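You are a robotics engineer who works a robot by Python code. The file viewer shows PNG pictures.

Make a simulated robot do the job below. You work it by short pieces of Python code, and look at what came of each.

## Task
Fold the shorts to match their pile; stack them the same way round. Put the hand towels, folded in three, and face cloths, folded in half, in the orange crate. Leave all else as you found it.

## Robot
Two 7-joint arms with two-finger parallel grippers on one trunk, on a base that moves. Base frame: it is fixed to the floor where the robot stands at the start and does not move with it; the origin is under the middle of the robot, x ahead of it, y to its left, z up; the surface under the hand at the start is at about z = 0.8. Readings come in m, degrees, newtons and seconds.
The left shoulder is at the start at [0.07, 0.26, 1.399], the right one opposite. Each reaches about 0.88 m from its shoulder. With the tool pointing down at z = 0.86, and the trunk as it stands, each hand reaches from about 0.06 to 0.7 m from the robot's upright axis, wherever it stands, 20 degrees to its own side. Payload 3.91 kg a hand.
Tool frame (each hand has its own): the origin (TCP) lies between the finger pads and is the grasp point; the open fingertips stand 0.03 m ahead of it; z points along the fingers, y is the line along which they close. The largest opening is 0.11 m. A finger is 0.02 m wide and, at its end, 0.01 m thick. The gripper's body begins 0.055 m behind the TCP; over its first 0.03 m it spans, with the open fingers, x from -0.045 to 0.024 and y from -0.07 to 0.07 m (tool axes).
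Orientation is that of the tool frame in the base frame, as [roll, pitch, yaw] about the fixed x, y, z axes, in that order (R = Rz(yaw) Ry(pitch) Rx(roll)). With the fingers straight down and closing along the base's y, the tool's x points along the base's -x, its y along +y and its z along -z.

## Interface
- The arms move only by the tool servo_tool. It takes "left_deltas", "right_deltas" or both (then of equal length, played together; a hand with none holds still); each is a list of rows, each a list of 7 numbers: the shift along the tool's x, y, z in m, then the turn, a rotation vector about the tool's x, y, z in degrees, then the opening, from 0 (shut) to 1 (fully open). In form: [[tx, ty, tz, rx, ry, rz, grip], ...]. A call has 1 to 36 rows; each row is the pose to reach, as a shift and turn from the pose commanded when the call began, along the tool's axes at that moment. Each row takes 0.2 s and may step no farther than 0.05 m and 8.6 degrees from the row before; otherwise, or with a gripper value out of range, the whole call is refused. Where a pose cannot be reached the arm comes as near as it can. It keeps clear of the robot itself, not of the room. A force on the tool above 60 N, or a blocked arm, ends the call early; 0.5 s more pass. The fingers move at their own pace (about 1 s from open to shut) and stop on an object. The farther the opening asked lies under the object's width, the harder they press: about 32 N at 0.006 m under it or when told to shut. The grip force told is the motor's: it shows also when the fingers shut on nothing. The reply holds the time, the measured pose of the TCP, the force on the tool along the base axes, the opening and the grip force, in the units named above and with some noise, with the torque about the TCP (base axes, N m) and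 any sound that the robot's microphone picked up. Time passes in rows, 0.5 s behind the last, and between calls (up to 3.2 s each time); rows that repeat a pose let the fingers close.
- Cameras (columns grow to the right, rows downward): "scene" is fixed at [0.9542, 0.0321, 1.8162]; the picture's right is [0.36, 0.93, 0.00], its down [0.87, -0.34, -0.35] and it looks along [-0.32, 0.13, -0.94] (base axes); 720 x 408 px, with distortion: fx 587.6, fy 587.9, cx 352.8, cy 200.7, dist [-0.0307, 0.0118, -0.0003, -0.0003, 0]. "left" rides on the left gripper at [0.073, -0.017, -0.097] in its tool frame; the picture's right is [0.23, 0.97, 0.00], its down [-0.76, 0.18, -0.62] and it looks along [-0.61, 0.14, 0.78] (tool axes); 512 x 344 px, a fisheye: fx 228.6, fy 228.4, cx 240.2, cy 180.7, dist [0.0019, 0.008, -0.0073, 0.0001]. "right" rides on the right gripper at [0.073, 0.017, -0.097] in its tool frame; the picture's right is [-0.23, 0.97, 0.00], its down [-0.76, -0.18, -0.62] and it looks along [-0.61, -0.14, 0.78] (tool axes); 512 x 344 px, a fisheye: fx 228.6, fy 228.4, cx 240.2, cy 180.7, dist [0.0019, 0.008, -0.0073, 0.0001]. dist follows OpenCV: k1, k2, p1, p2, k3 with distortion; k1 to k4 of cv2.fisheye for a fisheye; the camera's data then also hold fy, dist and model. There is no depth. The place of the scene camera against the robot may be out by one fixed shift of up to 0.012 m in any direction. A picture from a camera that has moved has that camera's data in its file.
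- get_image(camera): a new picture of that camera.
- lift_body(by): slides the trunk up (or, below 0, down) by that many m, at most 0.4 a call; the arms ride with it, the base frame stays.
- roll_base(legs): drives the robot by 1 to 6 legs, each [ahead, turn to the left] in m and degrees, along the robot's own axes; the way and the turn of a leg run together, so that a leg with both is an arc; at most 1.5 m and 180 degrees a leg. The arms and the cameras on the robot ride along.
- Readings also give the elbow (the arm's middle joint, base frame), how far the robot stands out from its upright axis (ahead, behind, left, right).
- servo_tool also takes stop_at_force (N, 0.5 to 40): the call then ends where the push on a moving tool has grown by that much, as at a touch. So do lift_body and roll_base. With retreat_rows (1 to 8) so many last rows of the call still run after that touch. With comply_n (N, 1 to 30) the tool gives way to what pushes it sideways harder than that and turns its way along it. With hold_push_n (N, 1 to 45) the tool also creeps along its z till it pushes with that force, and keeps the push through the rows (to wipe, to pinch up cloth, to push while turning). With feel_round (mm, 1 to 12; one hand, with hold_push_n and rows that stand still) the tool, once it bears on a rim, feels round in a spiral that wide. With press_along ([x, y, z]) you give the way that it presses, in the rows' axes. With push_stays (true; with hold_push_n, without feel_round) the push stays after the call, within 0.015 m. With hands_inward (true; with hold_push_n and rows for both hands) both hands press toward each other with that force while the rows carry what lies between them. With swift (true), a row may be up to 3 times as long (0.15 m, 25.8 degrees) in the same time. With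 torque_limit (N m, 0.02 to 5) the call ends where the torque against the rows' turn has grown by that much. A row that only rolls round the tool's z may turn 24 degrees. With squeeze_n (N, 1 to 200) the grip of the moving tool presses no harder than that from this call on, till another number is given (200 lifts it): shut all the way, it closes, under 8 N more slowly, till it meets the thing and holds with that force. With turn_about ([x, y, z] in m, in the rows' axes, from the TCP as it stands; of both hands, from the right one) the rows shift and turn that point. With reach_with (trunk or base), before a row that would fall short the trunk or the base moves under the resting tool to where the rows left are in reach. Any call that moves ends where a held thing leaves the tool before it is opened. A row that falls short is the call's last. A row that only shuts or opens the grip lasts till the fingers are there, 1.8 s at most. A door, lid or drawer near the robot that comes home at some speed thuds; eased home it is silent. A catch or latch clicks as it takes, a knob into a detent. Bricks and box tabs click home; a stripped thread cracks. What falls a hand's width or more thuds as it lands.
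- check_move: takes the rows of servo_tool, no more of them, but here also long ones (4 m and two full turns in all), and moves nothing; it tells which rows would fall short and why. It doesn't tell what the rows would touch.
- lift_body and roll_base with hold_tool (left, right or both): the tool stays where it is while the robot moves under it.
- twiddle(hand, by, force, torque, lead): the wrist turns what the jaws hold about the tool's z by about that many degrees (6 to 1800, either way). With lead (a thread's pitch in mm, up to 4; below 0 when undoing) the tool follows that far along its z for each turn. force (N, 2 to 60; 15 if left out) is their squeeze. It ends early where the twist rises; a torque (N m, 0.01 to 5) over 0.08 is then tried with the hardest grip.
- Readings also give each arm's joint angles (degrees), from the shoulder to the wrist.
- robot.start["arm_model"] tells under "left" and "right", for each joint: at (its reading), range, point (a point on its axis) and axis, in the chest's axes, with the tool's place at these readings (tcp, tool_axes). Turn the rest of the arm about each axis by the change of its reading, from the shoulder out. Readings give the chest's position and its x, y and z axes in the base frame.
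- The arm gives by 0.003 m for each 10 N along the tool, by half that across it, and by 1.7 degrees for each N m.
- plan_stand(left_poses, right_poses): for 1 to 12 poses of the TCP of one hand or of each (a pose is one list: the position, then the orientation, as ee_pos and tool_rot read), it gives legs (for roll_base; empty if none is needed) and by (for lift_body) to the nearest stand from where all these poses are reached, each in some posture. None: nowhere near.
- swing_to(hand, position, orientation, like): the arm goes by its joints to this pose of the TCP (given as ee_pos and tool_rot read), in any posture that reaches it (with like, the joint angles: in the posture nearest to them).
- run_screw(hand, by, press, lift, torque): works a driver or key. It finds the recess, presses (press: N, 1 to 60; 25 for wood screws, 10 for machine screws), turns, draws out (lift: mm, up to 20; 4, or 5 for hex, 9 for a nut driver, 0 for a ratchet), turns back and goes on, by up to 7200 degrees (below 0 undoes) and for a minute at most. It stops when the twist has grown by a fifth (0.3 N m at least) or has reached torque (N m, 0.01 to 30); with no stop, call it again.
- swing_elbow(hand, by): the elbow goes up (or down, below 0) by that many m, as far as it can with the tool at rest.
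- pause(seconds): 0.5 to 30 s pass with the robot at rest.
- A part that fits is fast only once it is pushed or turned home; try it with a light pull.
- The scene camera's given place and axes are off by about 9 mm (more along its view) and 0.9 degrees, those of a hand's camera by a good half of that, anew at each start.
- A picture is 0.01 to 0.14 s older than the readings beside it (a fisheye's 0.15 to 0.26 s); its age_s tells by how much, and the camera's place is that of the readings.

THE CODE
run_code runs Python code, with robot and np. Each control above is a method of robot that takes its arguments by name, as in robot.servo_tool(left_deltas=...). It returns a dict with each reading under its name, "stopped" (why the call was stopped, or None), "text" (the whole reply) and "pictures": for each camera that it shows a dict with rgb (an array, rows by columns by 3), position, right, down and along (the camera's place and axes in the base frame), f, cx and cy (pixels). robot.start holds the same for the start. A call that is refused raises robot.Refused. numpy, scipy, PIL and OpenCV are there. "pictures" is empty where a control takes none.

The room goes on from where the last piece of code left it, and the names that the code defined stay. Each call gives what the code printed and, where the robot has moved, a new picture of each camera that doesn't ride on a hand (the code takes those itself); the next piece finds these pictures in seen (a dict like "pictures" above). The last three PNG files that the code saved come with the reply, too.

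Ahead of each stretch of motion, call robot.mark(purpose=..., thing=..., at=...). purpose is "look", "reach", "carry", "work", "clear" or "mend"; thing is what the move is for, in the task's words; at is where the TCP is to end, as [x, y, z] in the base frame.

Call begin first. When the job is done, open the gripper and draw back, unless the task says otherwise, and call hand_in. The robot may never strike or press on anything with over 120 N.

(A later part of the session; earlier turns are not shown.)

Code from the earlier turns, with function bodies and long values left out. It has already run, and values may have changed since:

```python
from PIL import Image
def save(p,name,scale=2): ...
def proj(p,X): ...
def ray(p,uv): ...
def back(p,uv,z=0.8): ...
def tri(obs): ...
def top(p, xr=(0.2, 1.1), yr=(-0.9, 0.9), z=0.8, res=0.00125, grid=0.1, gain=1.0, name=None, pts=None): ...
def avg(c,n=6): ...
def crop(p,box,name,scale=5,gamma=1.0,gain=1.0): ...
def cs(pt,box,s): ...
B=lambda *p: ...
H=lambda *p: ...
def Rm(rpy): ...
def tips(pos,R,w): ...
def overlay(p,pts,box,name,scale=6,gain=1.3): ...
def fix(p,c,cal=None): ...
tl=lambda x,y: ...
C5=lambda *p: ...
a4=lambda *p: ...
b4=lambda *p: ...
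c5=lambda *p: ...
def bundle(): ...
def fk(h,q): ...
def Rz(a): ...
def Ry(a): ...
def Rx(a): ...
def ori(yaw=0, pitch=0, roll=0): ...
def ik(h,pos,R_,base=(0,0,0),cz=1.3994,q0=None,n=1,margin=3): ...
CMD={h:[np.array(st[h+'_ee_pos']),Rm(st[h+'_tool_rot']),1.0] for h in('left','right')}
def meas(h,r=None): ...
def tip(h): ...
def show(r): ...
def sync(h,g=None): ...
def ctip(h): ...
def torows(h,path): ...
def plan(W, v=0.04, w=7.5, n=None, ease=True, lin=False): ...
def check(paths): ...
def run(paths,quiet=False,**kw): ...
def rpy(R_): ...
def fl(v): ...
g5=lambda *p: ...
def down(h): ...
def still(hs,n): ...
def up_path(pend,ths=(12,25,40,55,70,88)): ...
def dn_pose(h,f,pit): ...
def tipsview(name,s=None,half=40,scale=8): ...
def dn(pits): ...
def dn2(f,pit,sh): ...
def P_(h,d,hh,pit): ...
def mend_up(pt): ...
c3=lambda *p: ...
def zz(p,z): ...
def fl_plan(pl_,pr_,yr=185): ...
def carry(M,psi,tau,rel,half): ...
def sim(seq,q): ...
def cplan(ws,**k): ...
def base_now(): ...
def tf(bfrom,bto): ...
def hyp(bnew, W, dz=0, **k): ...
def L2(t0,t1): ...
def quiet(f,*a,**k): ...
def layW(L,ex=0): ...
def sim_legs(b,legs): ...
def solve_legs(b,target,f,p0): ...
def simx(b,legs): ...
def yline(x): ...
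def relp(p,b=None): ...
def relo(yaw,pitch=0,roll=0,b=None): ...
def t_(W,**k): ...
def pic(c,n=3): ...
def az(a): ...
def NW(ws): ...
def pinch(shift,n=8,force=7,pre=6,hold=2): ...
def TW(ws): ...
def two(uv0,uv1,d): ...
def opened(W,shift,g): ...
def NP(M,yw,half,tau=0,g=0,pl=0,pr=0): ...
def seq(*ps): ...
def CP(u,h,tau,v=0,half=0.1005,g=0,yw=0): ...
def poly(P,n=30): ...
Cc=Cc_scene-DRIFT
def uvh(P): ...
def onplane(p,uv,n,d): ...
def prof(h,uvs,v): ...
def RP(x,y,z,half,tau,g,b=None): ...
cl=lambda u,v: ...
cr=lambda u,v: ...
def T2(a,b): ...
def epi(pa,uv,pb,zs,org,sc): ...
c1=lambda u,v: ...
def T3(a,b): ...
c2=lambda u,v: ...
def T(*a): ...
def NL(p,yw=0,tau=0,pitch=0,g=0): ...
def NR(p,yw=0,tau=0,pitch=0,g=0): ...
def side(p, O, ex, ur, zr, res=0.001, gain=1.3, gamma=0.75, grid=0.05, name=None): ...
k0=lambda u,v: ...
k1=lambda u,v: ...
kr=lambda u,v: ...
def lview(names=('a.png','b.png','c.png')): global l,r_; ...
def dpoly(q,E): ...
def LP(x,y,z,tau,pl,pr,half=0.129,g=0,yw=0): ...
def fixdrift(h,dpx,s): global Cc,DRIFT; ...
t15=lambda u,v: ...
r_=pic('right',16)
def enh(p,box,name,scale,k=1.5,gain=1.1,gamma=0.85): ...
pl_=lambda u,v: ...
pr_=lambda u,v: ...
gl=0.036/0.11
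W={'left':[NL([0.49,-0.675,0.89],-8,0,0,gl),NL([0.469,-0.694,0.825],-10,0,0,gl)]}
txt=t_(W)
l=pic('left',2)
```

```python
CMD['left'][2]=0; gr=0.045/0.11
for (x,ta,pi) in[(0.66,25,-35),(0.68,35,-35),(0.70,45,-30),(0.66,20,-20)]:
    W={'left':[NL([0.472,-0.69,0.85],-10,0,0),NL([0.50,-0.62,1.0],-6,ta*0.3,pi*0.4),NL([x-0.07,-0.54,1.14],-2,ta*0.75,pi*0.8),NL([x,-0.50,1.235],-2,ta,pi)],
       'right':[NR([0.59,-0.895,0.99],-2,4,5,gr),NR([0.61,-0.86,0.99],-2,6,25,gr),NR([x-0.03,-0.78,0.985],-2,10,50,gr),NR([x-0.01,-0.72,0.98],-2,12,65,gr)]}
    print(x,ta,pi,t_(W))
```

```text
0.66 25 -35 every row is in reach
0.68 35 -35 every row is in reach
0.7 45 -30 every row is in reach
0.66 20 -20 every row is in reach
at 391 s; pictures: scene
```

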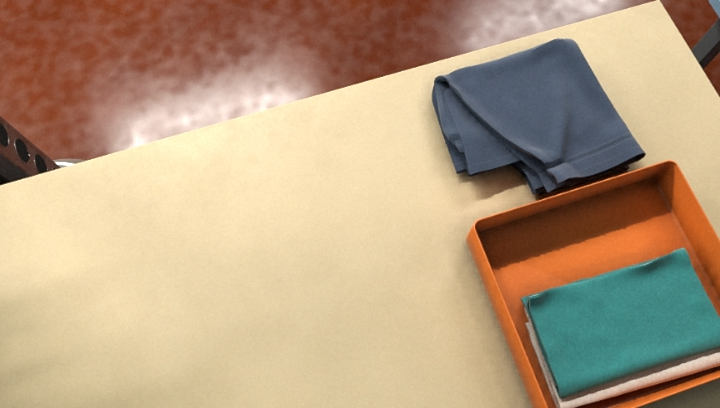

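```python
x,ta,pi=0.66,20,-35
W={'left':[NL([0.472,-0.69,0.85],-10,0,0),NL([0.50,-0.62,1.0],-6,ta*0.3,pi*0.4),NL([x-0.07,-0.54,1.14],-2,ta*0.75,pi*0.8),NL([x,-0.50,1.24],-2,ta,pi)],
   'right':[NR([0.59,-0.895,0.99],-2,4,5,gr),NR([0.61,-0.86,0.99],-2,6,25,gr),NR([x-0.03,-0.77,0.985],-2,10,50,gr),NR([x-0.01,-0.69,0.98],-2,12,65,gr)]}
txt=t_(W); print(txt)
def rview(n=4):
    global l,r_
    l=pic('left',n); r_=pic('right',n)
    Image.fromarray(np.clip(255*(r_['rgb']/255.)**0.85*1.05,0,255).astype(np.uint8)[::-1,::-1]).resize((1280,860),Image.BICUBIC).save('a.png'); save(l,'b.png',2)
if txt.startswith('every'):
    robot.mark(purpose='work',thing='face cloth (pink)',at=[0.65,-0.52,1.265])
    r=run(plan(W,v=0.035)); rview()
```

```text
every row is in reach
t=394.7 stopped: None base [0.1399, -0.6559, -2.3] chest z 1.4009
  left tip [ 0.6612 -0.5006  1.2392] rot [155.7, -32.8, 101.9] F [-0.2, -0.5, 0.1] w 0.0084 gf 23.2 q [130.5, -9.6, -131.8, 109.3, -75.6, 18.6, 106.7] el [0.514, -0.498, 1.625]
  right tip [ 0.6503 -0.69    0.9801] rot [-153.1, 62.3, -67.5] F [0.2, -0.7, 0.0] w 0.0448 gf 0.0 q [58.4, 33.5, -97.8, 88.8, -11.0, 16.3, 38.0] el [0.476, -1.115, 1.223]
  > left joints allow a turn about the tool's z of: [150.0, -60.0]
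  > right joints allow a turn about the tool's z of: [160.0, -230.0]
at 395 s; pictures: scene, a.png, b.png
```

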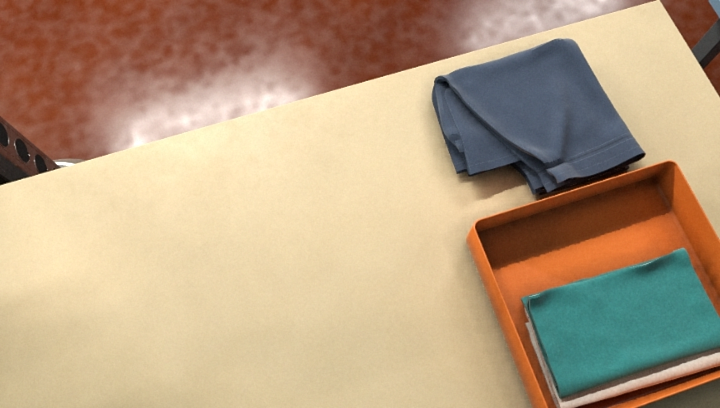

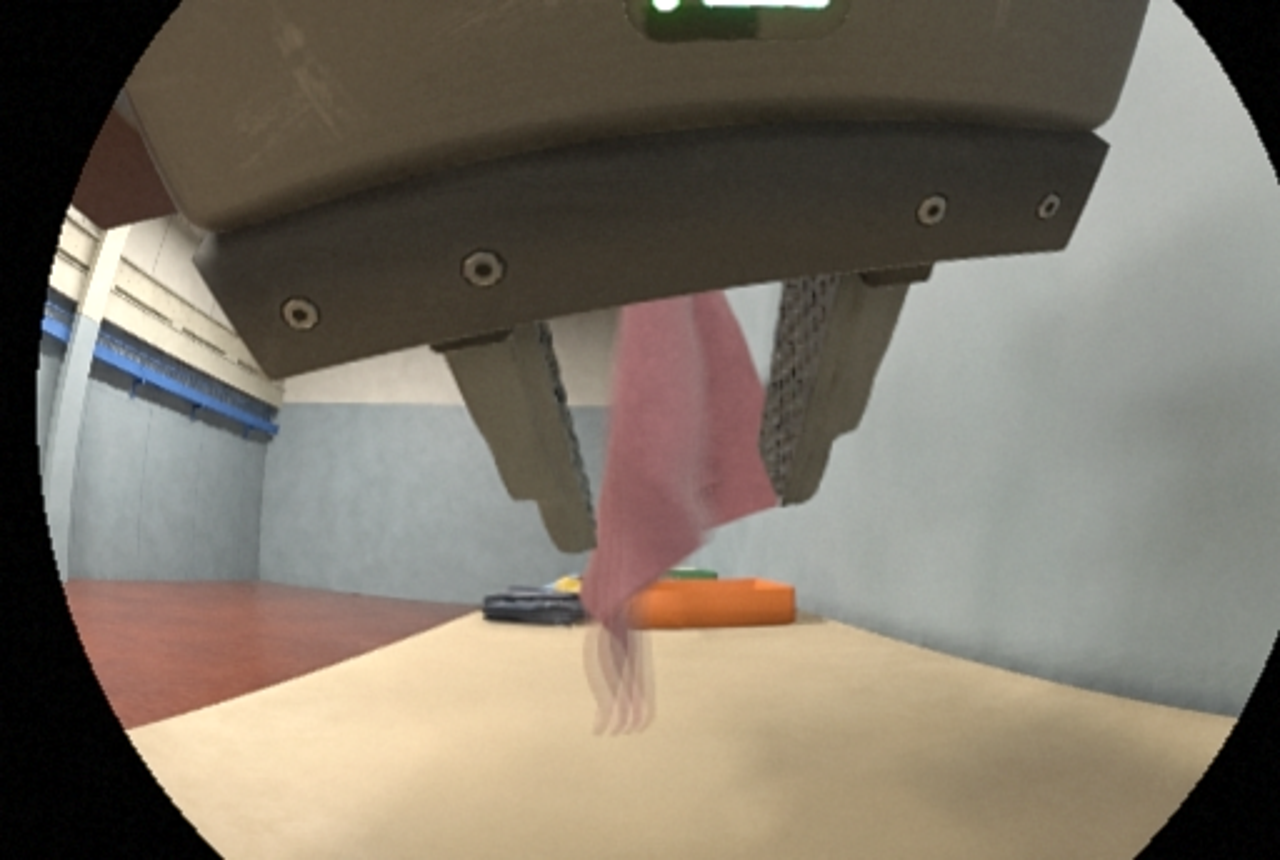

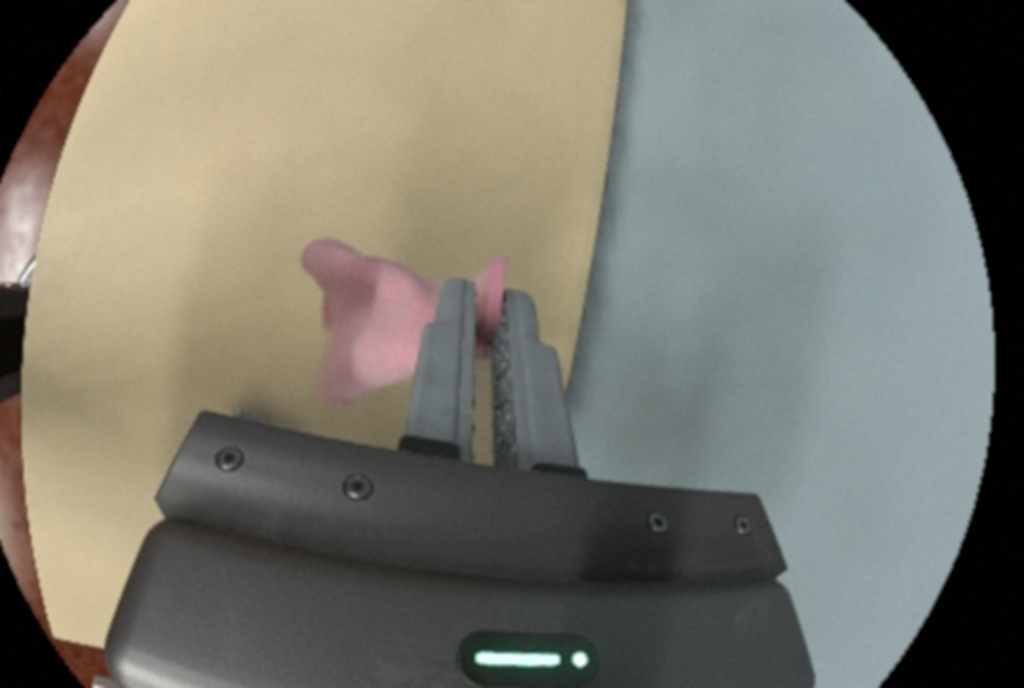

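```python
rview(10); RR0=r_
enh(l,(140,100,280,220),'b.png',8,1.0); print(l['position'],r_['position'])
a=side(r_,(0,-0.53),(1,0),(0.55,0.85),(0.8,1.2),0.0005,1.0,0.9,0.02,name='c.png')
```

```text
[ 0.58780651 -0.5086886   1.37363091] [ 0.63073354 -0.83225694  0.96584231]
at 399 s; pictures: a.png, b.png, c.png
```

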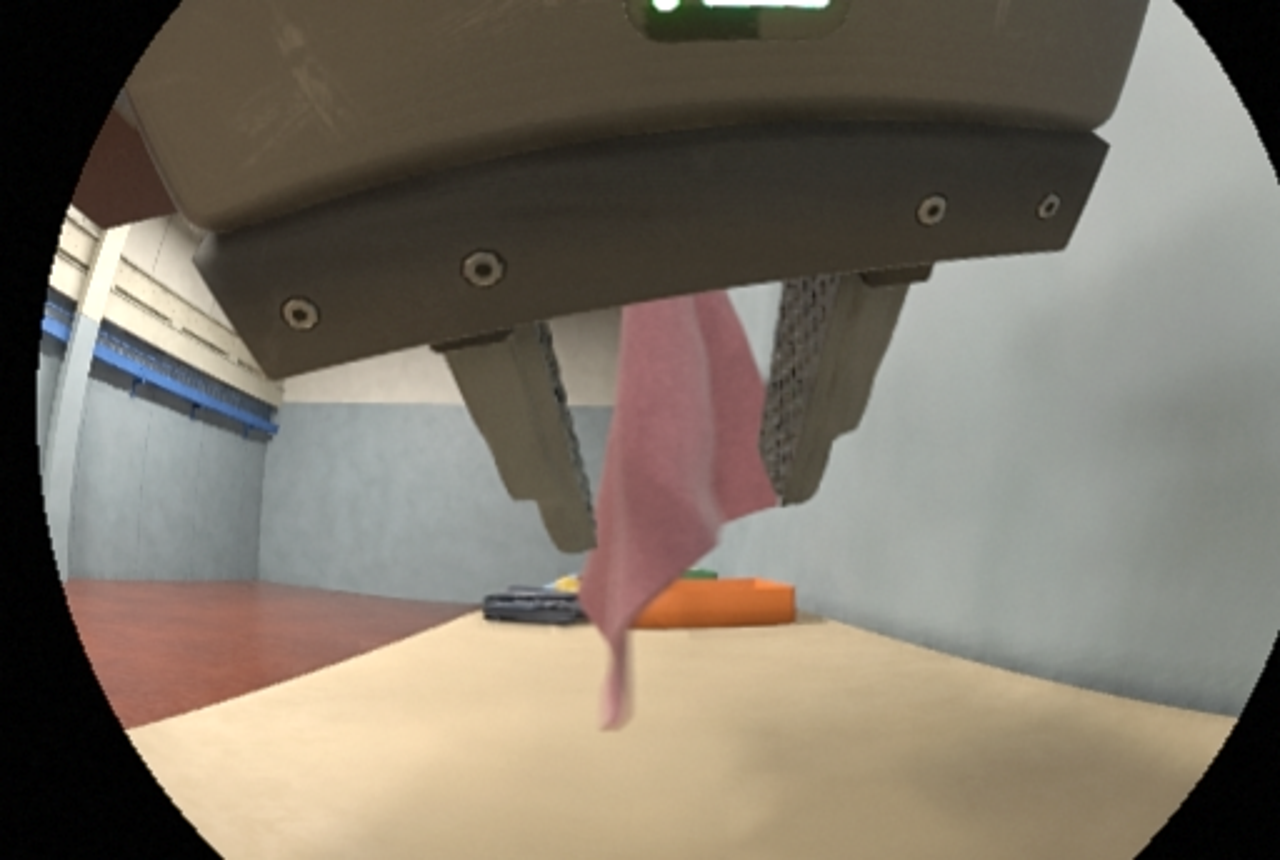

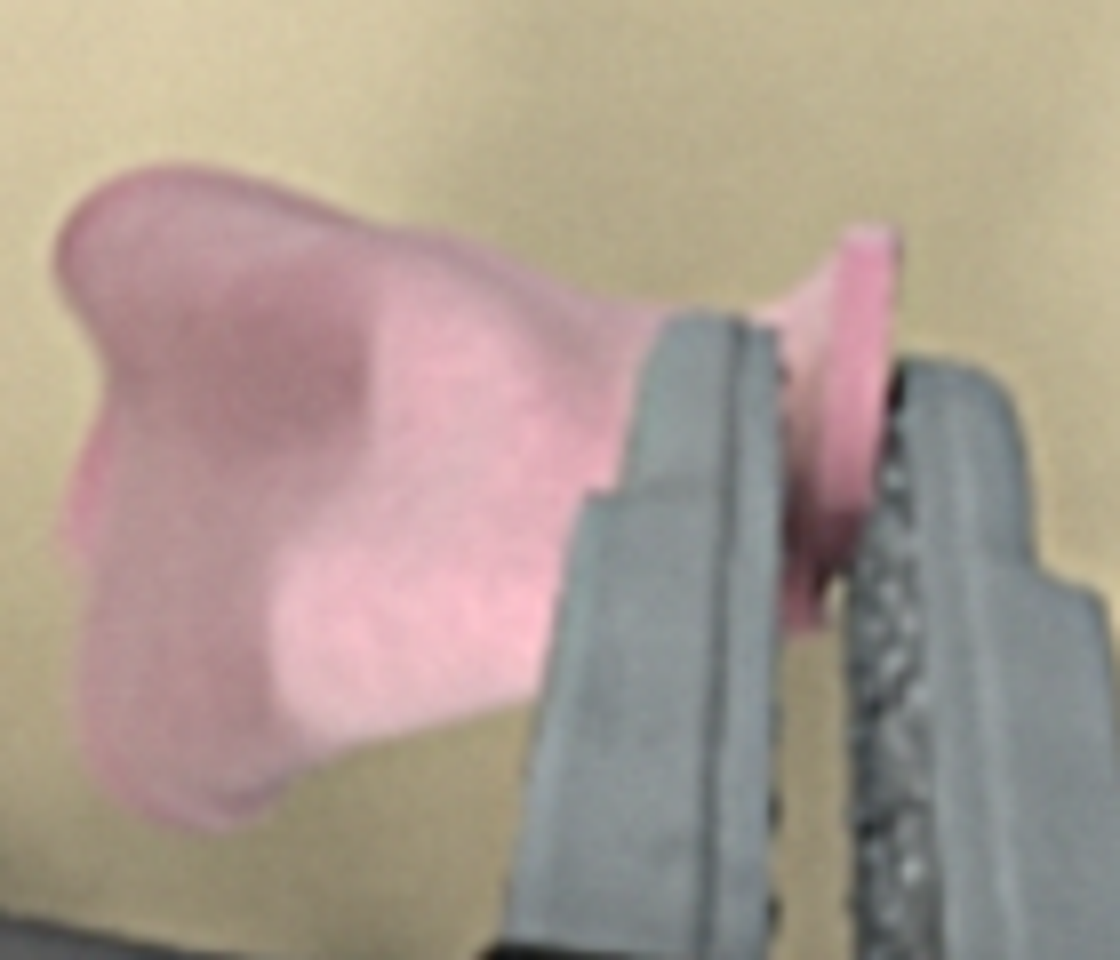

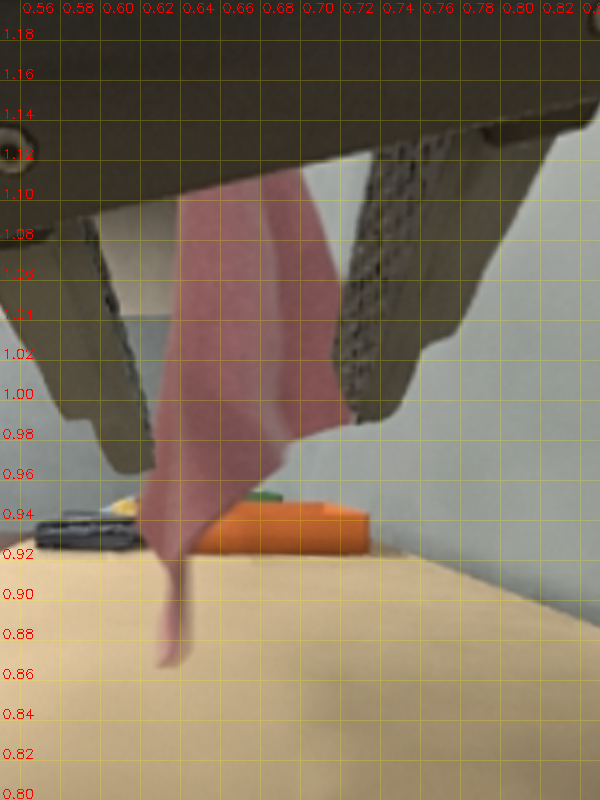

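```python
W={'left':[NL([0.662,-0.50,1.24],-80,20,-35)]}
txt=t_(W); print(txt)
if txt.startswith('every'):
    r=run(plan(W,w=7)); rview(2)
```

```text
every row is in reach
t=405.4 stopped: None base [0.1399, -0.6559, -2.3] chest z 1.4001
  left tip [ 0.6631 -0.5011  1.2389] rot [156.0, -32.6, 23.5] F [-0.3, -0.4, 0.1] w 0.0036 gf 8.3 q [127.7, 28.8, -122.5, 138.8, -58.0, -26.9, 32.8] el [0.512, -0.252, 1.598]
  right tip [ 0.6499 -0.6901  0.9799] rot [-153.0, 62.3, -67.5] F [-0.2, -0.8, 0.3] w 0.0448 gf 0.1 q [58.4, 33.5, -97.8, 89.0, -11.0, 16.1, 38.1] el [0.476, -1.115, 1.223]
  > left joints allow a turn about the tool's z of: [200.0, -140.0]
at 406 s; pictures: scene, a.png, b.png
```

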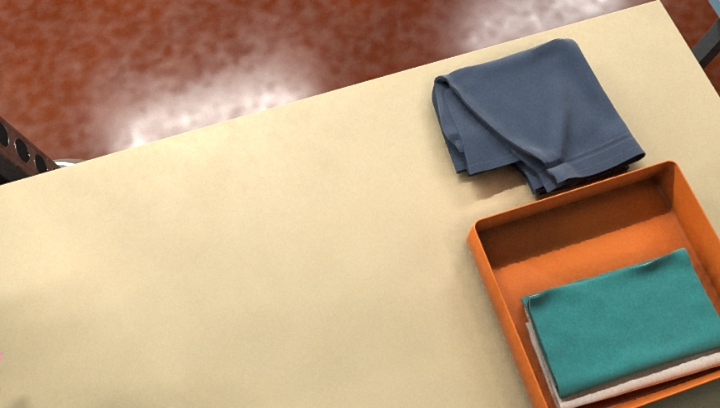

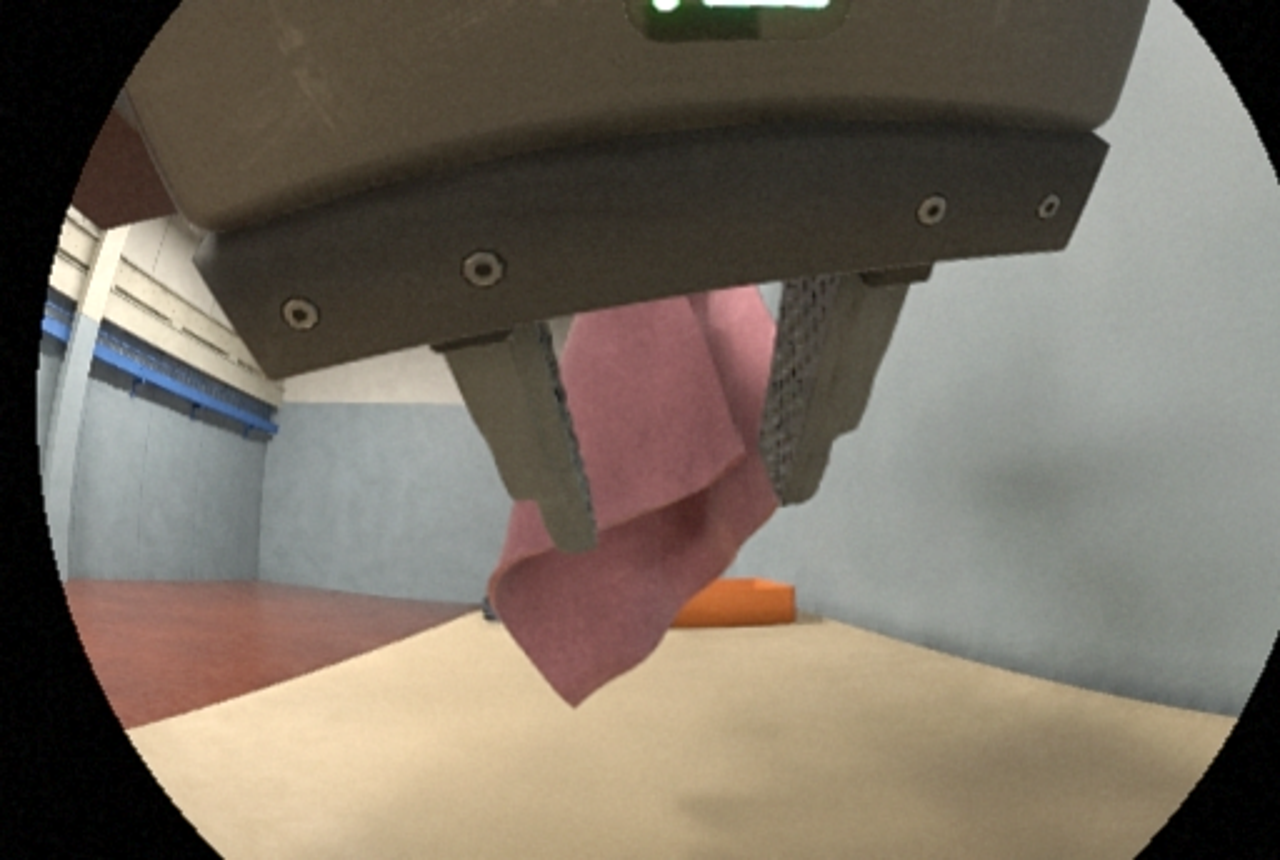

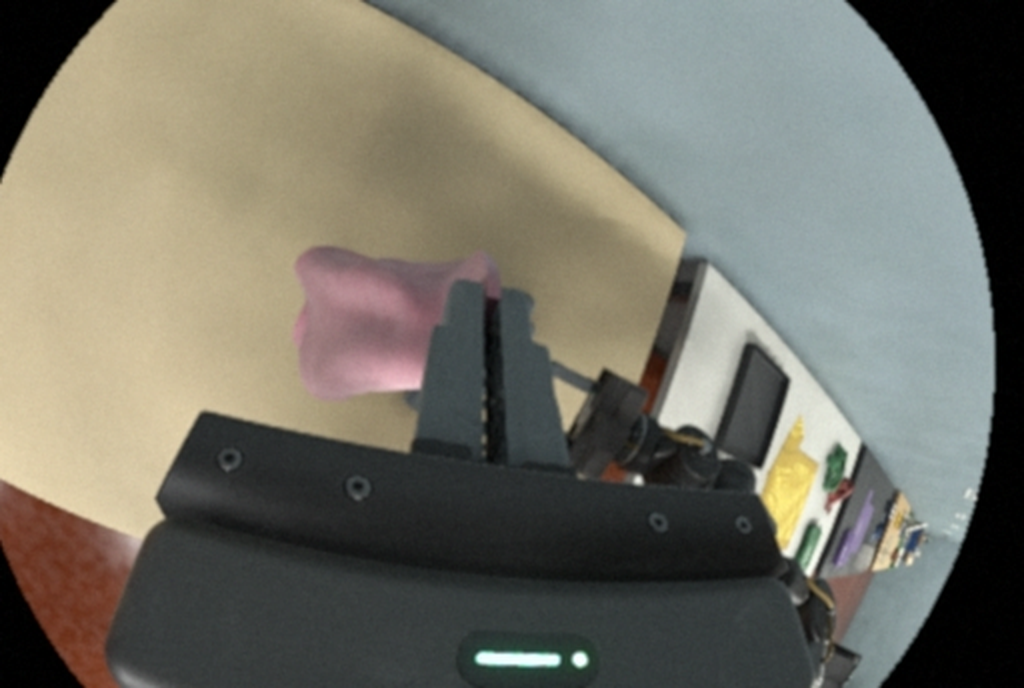

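```python
rview(10); RR1=r_
enh(l,(140,100,280,220),'b.png',8,1.0); print(l['position'],r_['position'])
a=side(r_,(0,-0.56),(1,0),(0.55,0.85),(0.8,1.2),0.0005,1.0,0.9,0.02,name='c.png')
```

```text
[ 0.6388006  -0.4306486   1.37372848] [ 0.63073355 -0.83205664  0.96584176]
at 408 s; pictures: a.png, b.png, c.png
```

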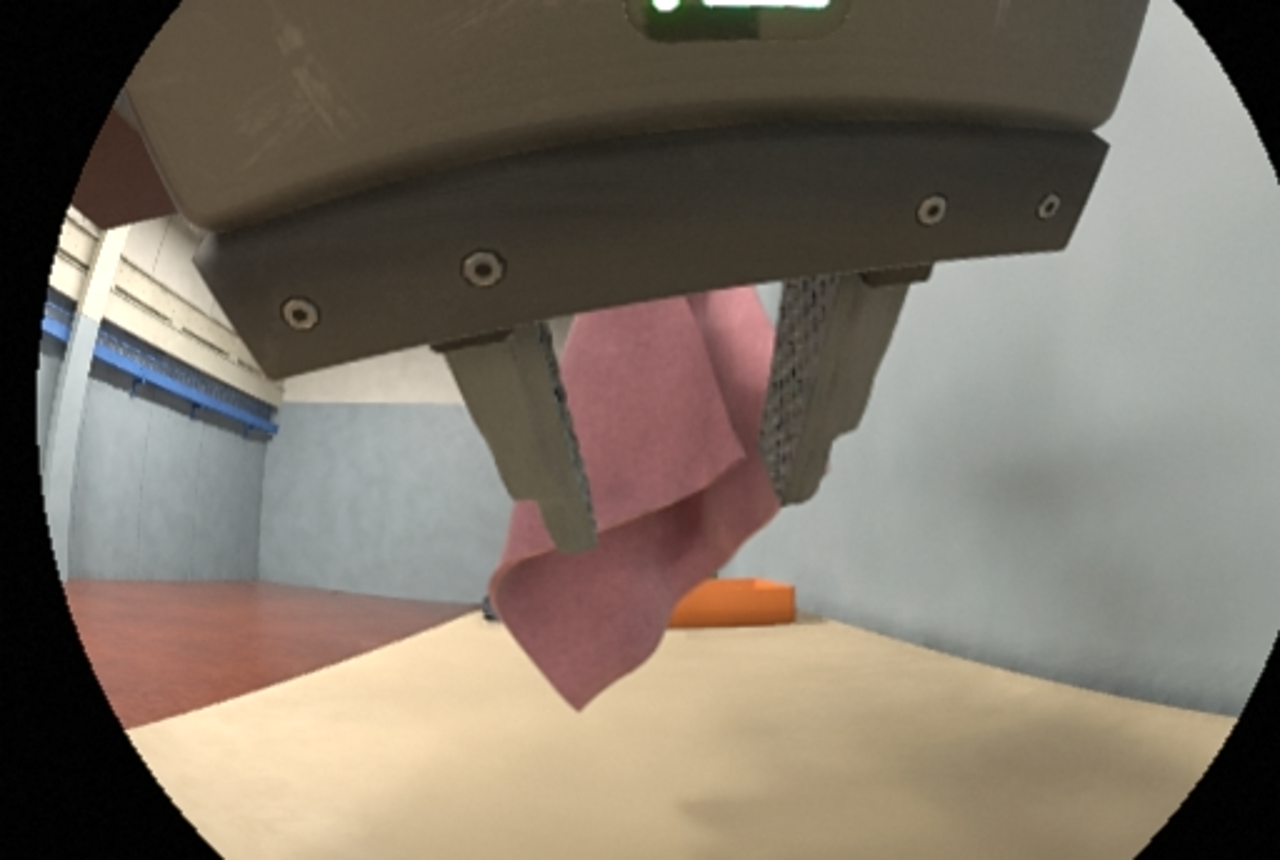

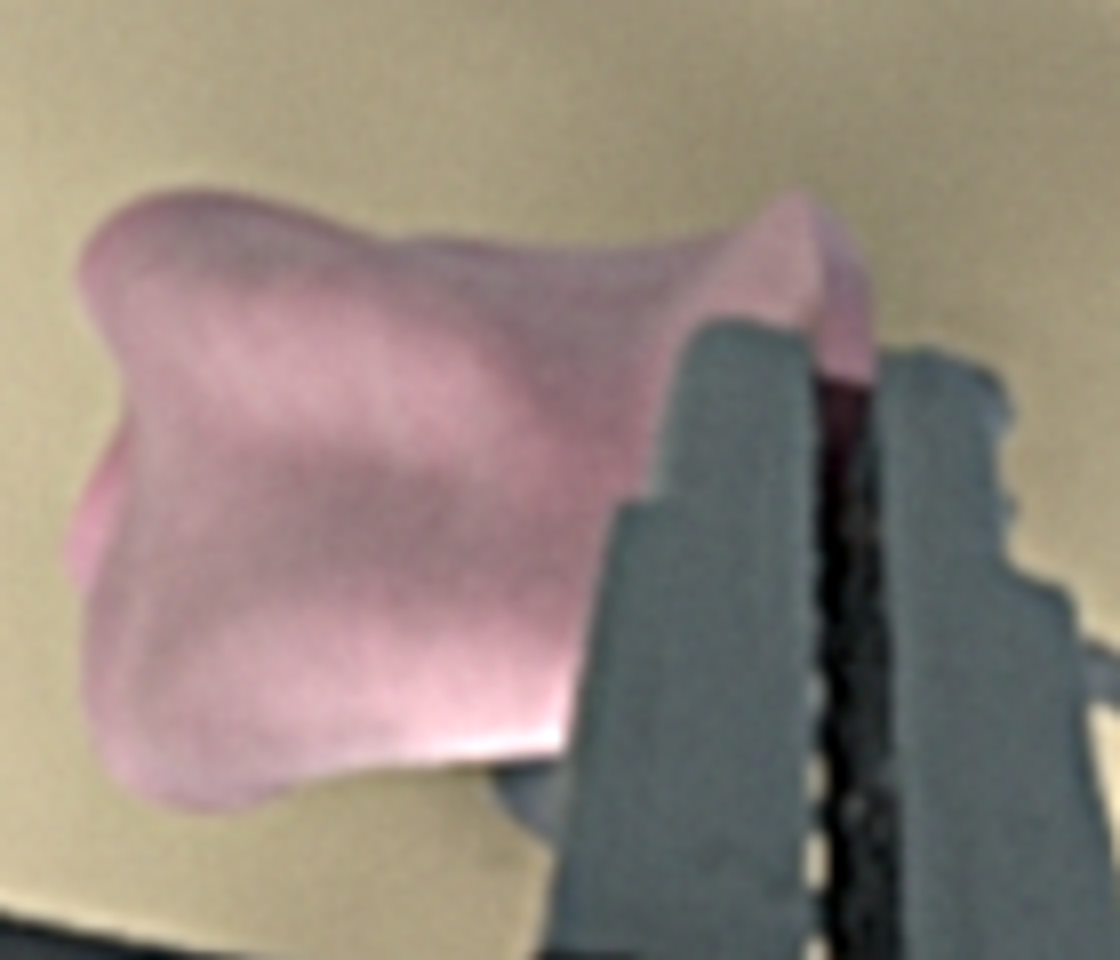

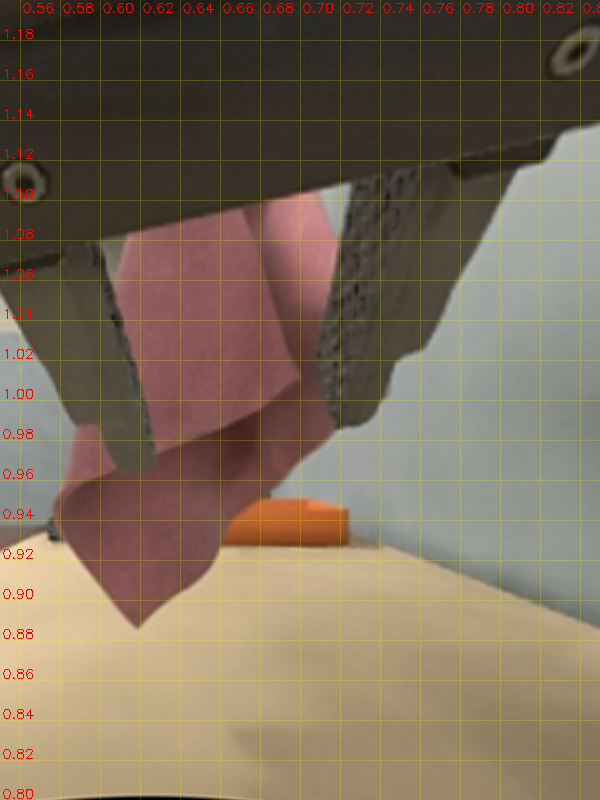

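```python
W={'left':[NL([0.675,-0.50,1.24],-135,20,-35)]}
txt=t_(W); print(txt)
if txt.startswith('every'):
    r=run(plan(W,w=7)); _=pic('right',6); rview(6); RR2=r_
    print(l['position'],r_['position'])
    a=side(r_,(0,-0.56),(1,0),(0.55,0.85),(0.8,1.2),0.0005,1.0,0.9,0.02,name='c.png')
```

```text
every row is in reach
t=411.2 stopped: None base [0.1399, -0.6559, -2.3] chest z 1.4004
  left tip [ 0.6765 -0.5007  1.2389] rot [156.3, -32.5, -31.7] F [-0.3, -0.5, -0.4] w 0.0035 gf 7.7 q [117.4, 50.7, -116.7, 118.0, -37.2, 12.3, -52.7] el [0.472, -0.135, 1.508]
  right tip [ 0.65   -0.6897  0.9799] rot [-153.0, 62.3, -67.6] F [0.3, -0.9, 0.3] w 0.0448 gf 0.0 q [58.4, 33.5, -97.8, 89.0, -11.0, 16.2, 38.1] el [0.476, -1.115, 1.223]
  > left joints allow a turn about the tool's z of: [120.0, -220.0]
[ 0.71791593 -0.44165554  1.37424093] [ 0.63073361 -0.83205656  0.96584165]
at 412 s; pictures: scene, a.png, b.png, c.png
```

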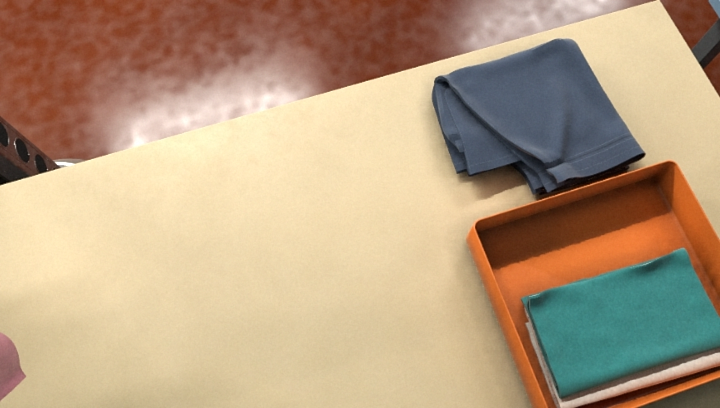

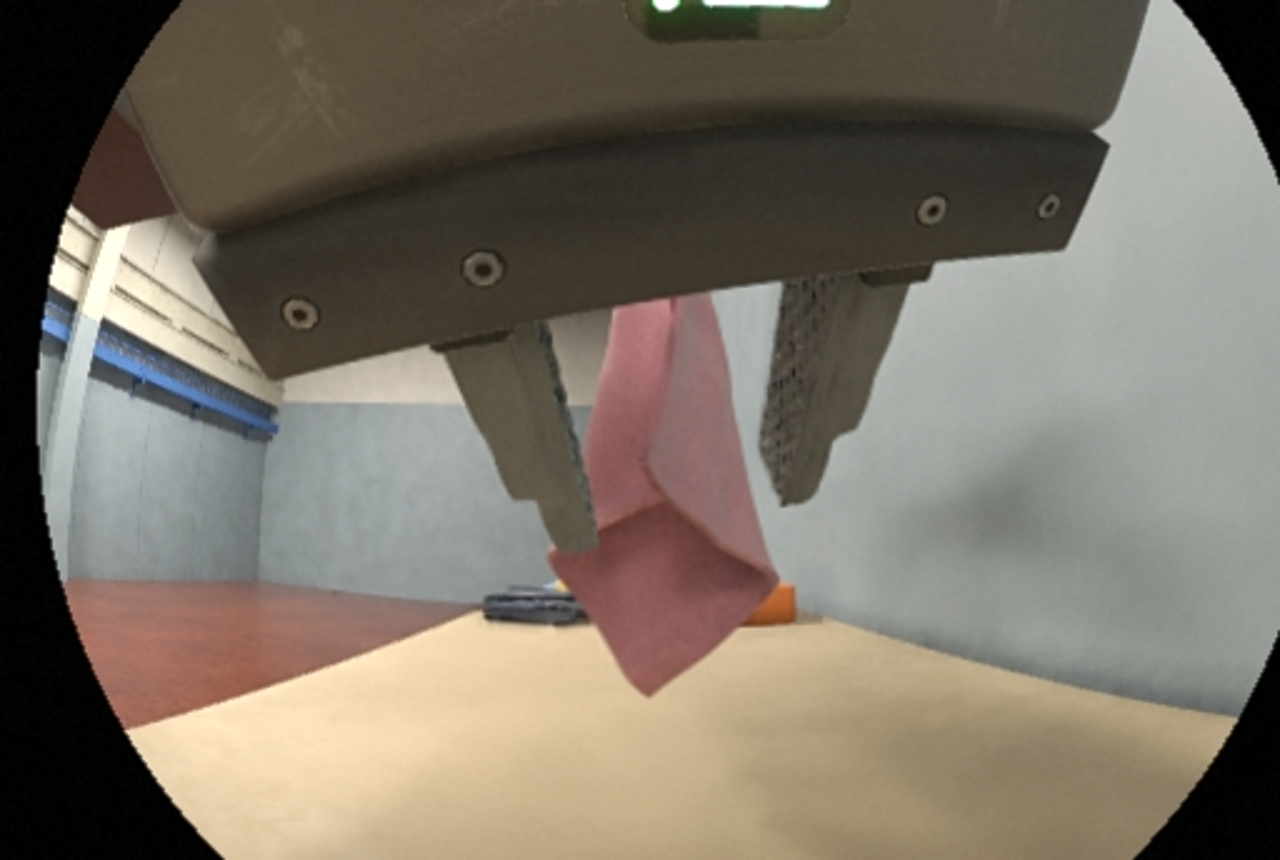

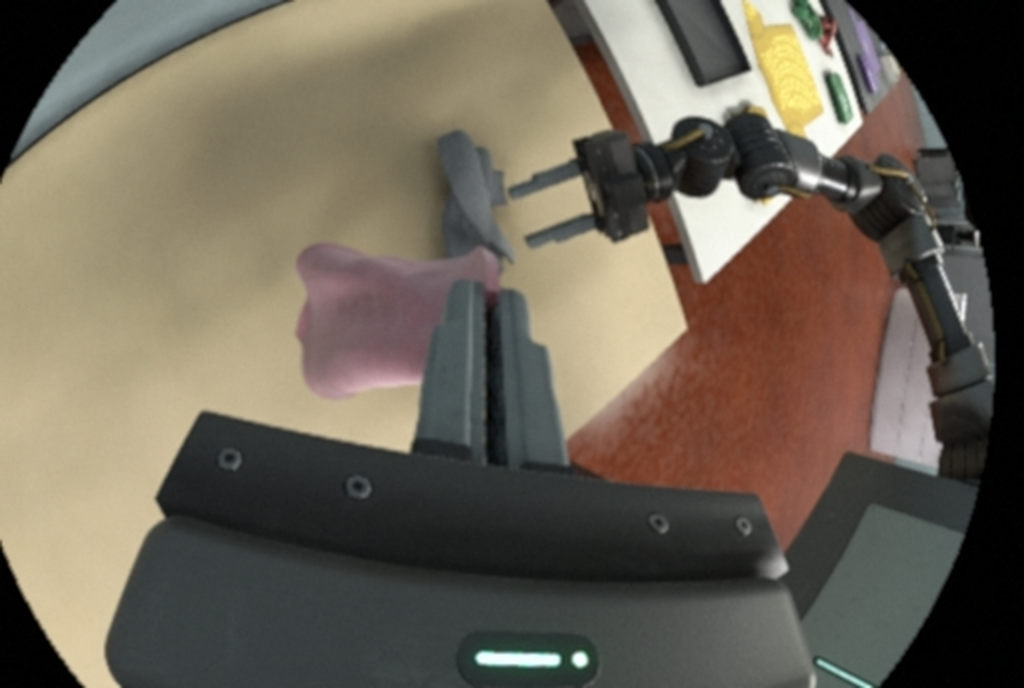

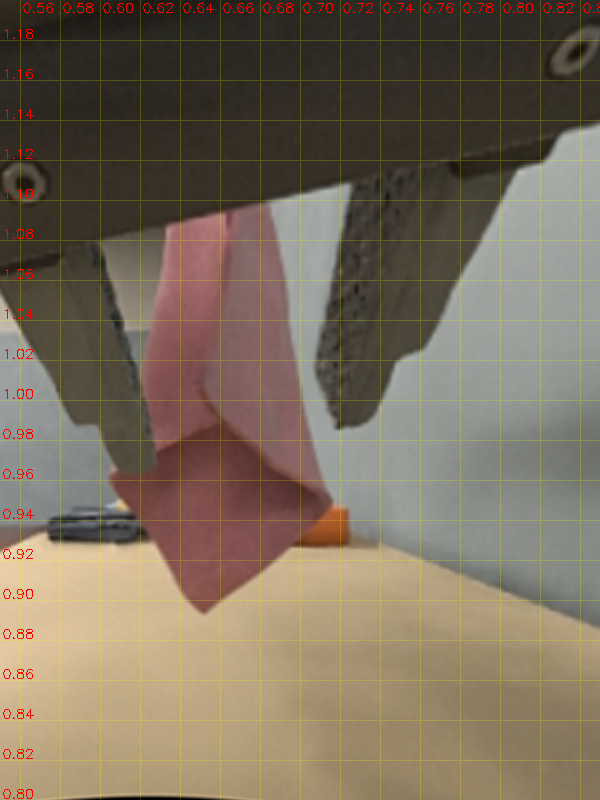

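```python
up25=lambda u,v:(511-((u+0.5)/2.5-0.5),343-((v+0.5)/2.5-0.5))
def turned(p,t0,t1,a):
    q=dict(p); Rr_=Rz(a); q['position']=np.array(t1)+Rr_@(p['position']-np.array(t0))
    for k in('right','down','along'): q[k]=Rr_@np.array(p[k])
    return q
RR1t=turned(RR1,[0.6631,-0.5011,1.2389],[0.6765,-0.5007,1.2389],-55.2)
print('e2 corner',T((RR1t,up25(829,468)),(RR2,up25(643,460))))
print('bottom',T((RR1t,up25(579,712)),(RR2,up25(648,698))))
print('e2 fold',T((RR1t,up25(665,640)),(RR2,up25(778,582))))
P=np.array([onplane(RR1t,up25(744,457),np.array([0,0,1.]),z-Cc[2]) for z in(1.005,1.01,1.015,1.02)]); print(np.c_[P,(np.array([511,343])-proj(RR2,P)+0.5)*2.5].round(3))
Image.fromarray(np.clip(255*(RR2['rgb']/255.)**0.85*1.05,0,255).astype(np.uint8)[::-1,::-1][110:290,200:330]).resize((130*6,180*6),Image.BICUBIC).save('a.png')
```

```text
e2 corner (array([ 0.6463, -0.6075,  1.0009]), [[0.0, -0.0], [0.0, 0.0]])
bottom (array([ 0.6596, -0.4547,  0.8646]), [[-0.0, -0.1], [-0.0, 0.1]])
e2 fold (array([ 0.7395, -0.4715,  0.9217]), [[-0.8, 11.7], [2.0, -12.5]])
[[  0.617  -0.576   1.005 574.421 460.715]
 [  0.647  -0.565   1.01  638.154 455.153]
 [  0.676  -0.554   1.015 695.861 449.798]
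 [  0.706  -0.543   1.02  747.349 444.765]]
at 412 s; pictures: a.png
```

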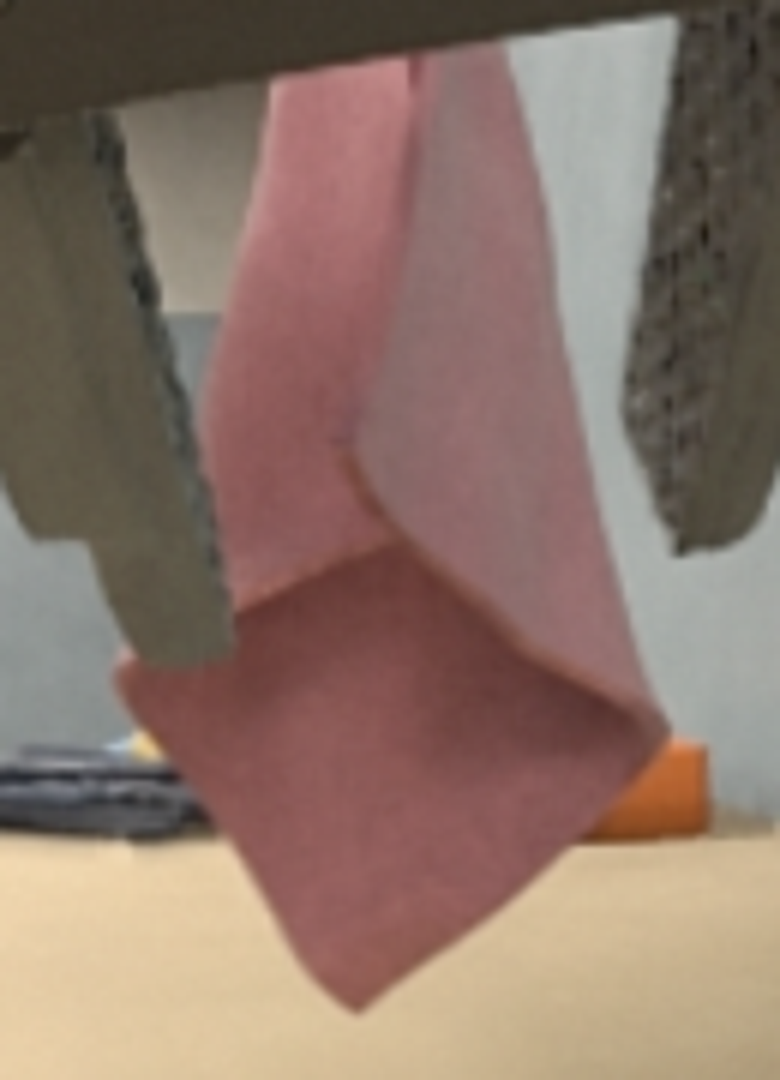

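```python
gr=0.036/0.11
Gp=NR([0.657,-0.587,1.004],-26,3,75,gr); pre=(Gp[0]-Gp[1][:,2]*0.05,Gp[1],gr)
txt=t_({'right':[pre,Gp]},v=0.025); print(txt)
if txt.startswith('every'):
    robot.mark(purpose='reach',thing='face cloth (pink)',at=fl(Gp[0]-Gp[1][:,2]*0.03))
    r=run(plan({'right':[pre]},v=0.025)); rview(4); RR3=r_
```

```text
every row is in reach
t=414.9 stopped: None base [0.1399, -0.6559, -2.3] chest z 1.4008
  left tip [ 0.6765 -0.5007  1.2388] rot [156.3, -32.5, -31.6] F [0.0, -0.2, -0.2] w 0.0035 gf 7.8 q [117.3, 50.7, -116.7, 118.0, -37.2, 12.2, -52.6] el [0.472, -0.135, 1.508]
  right tip [ 0.6359 -0.63    1.0171] rot [-167.8, 74.6, -104.1] F [-0.2, -1.1, -0.1] w 0.0369 gf 0.0 q [44.9, 31.2, -90.6, 102.8, 6.4, -9.5, 45.2] el [0.435, -1.1, 1.16]
  > right joints allow a turn about the tool's z of: [140.0, -230.0]
at 415 s; pictures: scene, a.png, b.png
```

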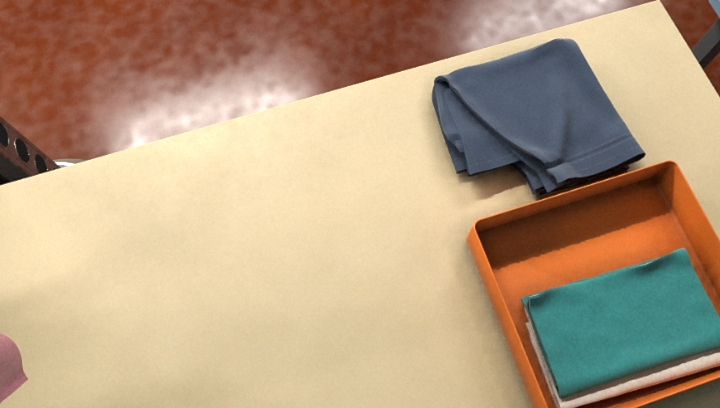

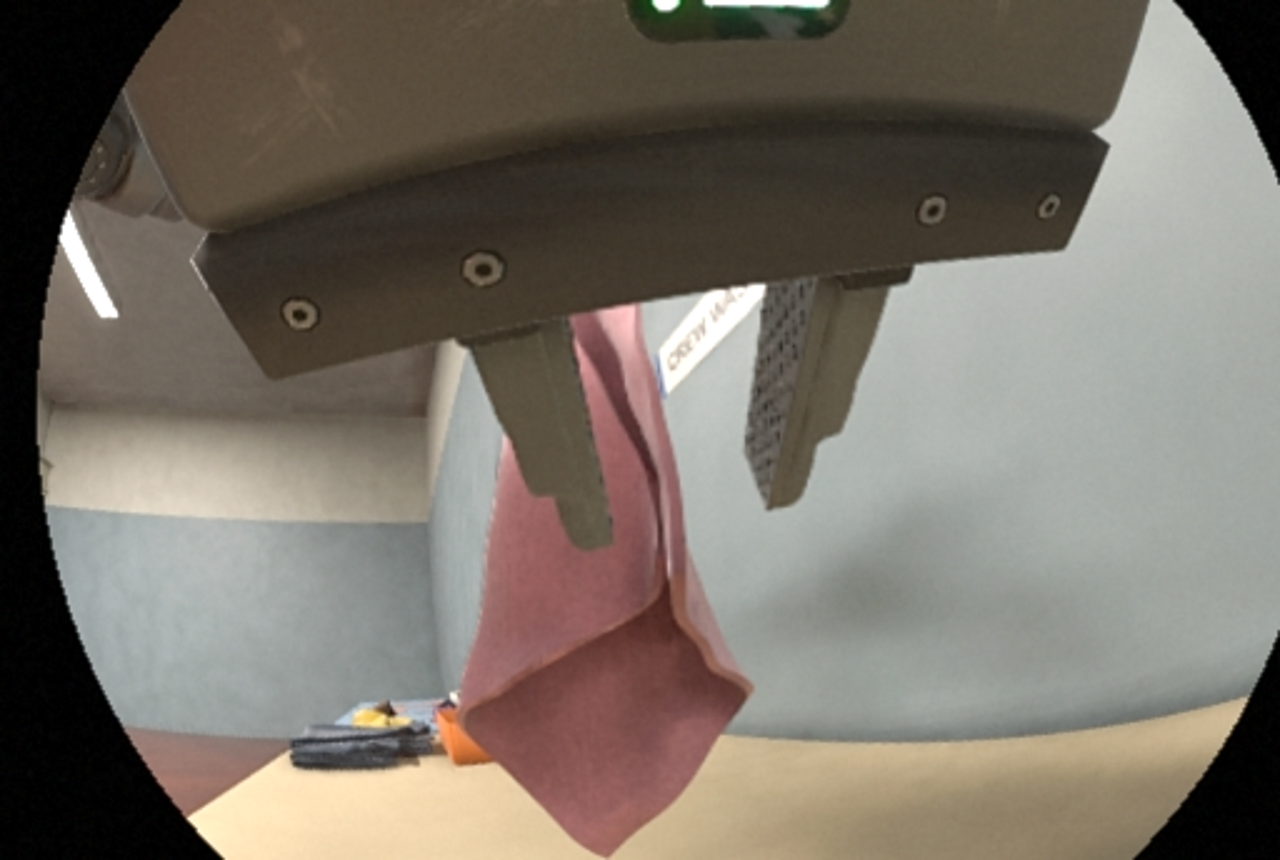

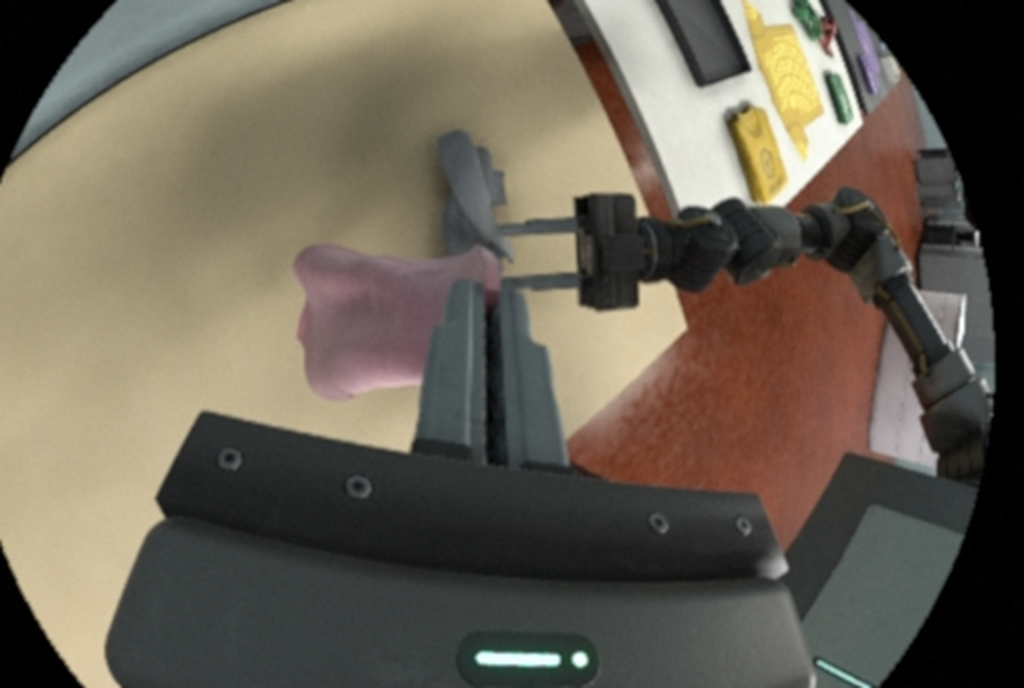

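```python
import inspect
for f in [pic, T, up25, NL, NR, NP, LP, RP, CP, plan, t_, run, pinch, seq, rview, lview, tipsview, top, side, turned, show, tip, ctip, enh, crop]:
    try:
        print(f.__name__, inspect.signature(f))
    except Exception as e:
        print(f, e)
print(T((RR2,up25(643,460)),(RR3,up25(675,578))))
show()
```

```text
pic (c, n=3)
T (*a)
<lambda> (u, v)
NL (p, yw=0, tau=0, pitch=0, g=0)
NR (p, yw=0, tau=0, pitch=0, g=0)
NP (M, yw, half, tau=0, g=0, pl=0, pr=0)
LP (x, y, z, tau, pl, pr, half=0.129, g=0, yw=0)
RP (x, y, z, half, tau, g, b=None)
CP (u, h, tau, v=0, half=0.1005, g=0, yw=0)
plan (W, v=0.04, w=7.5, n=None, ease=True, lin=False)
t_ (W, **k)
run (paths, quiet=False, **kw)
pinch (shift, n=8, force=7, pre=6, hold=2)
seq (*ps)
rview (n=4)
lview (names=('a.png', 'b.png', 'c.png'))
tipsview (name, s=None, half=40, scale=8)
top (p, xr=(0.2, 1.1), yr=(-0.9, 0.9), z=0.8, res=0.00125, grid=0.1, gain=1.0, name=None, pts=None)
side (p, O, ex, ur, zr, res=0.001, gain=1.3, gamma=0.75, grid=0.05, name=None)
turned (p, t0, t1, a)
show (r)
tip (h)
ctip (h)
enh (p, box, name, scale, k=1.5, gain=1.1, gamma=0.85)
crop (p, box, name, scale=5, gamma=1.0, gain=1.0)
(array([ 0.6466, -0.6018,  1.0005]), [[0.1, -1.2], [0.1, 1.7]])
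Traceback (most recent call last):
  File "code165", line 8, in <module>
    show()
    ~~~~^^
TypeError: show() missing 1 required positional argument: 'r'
at 415 s; pictures: none, as the robot has not moved
```

```python
RR4=pic('right',4); LL4=pic('left',4)
from PIL import Image
im=Image.fromarray(RR4['rgb']).rotate(180).resize((1280,860),Image.LANCZOS); im.save('a.png')
im=Image.fromarray(LL4['rgb']).resize((1024,688),Image.LANCZOS); im.save('b.png')
print(tip('right'),tip('left'),ctip('right'),ctip('left'))
print(RR4['position'],RR4['right'],RR4['down'],RR4['along'])
print(up25(0,0),up25(100,0),up25(0,100))
print(Gp)
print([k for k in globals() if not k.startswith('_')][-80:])
```

```text
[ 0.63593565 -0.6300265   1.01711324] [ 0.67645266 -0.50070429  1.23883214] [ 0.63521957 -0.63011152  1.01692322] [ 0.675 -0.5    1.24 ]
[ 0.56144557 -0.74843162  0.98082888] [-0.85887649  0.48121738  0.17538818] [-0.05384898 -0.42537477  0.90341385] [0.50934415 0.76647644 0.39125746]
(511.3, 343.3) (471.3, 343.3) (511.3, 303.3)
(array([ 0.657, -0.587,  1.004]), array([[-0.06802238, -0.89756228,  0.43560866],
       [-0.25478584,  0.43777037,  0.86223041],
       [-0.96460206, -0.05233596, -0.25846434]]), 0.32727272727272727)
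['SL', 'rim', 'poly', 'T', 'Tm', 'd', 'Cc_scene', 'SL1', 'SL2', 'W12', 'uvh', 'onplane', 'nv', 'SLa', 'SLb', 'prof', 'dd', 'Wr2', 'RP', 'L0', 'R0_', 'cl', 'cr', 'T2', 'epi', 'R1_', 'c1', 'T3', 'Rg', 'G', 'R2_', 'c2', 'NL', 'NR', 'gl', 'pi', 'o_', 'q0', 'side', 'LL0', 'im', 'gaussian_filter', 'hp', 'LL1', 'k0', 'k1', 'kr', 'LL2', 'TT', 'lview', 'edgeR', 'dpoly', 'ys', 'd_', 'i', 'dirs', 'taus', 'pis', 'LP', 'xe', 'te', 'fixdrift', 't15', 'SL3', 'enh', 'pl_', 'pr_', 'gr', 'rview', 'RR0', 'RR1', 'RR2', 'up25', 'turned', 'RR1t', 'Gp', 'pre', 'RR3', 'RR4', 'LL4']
at 415 s; pictures: a.png, b.png
```

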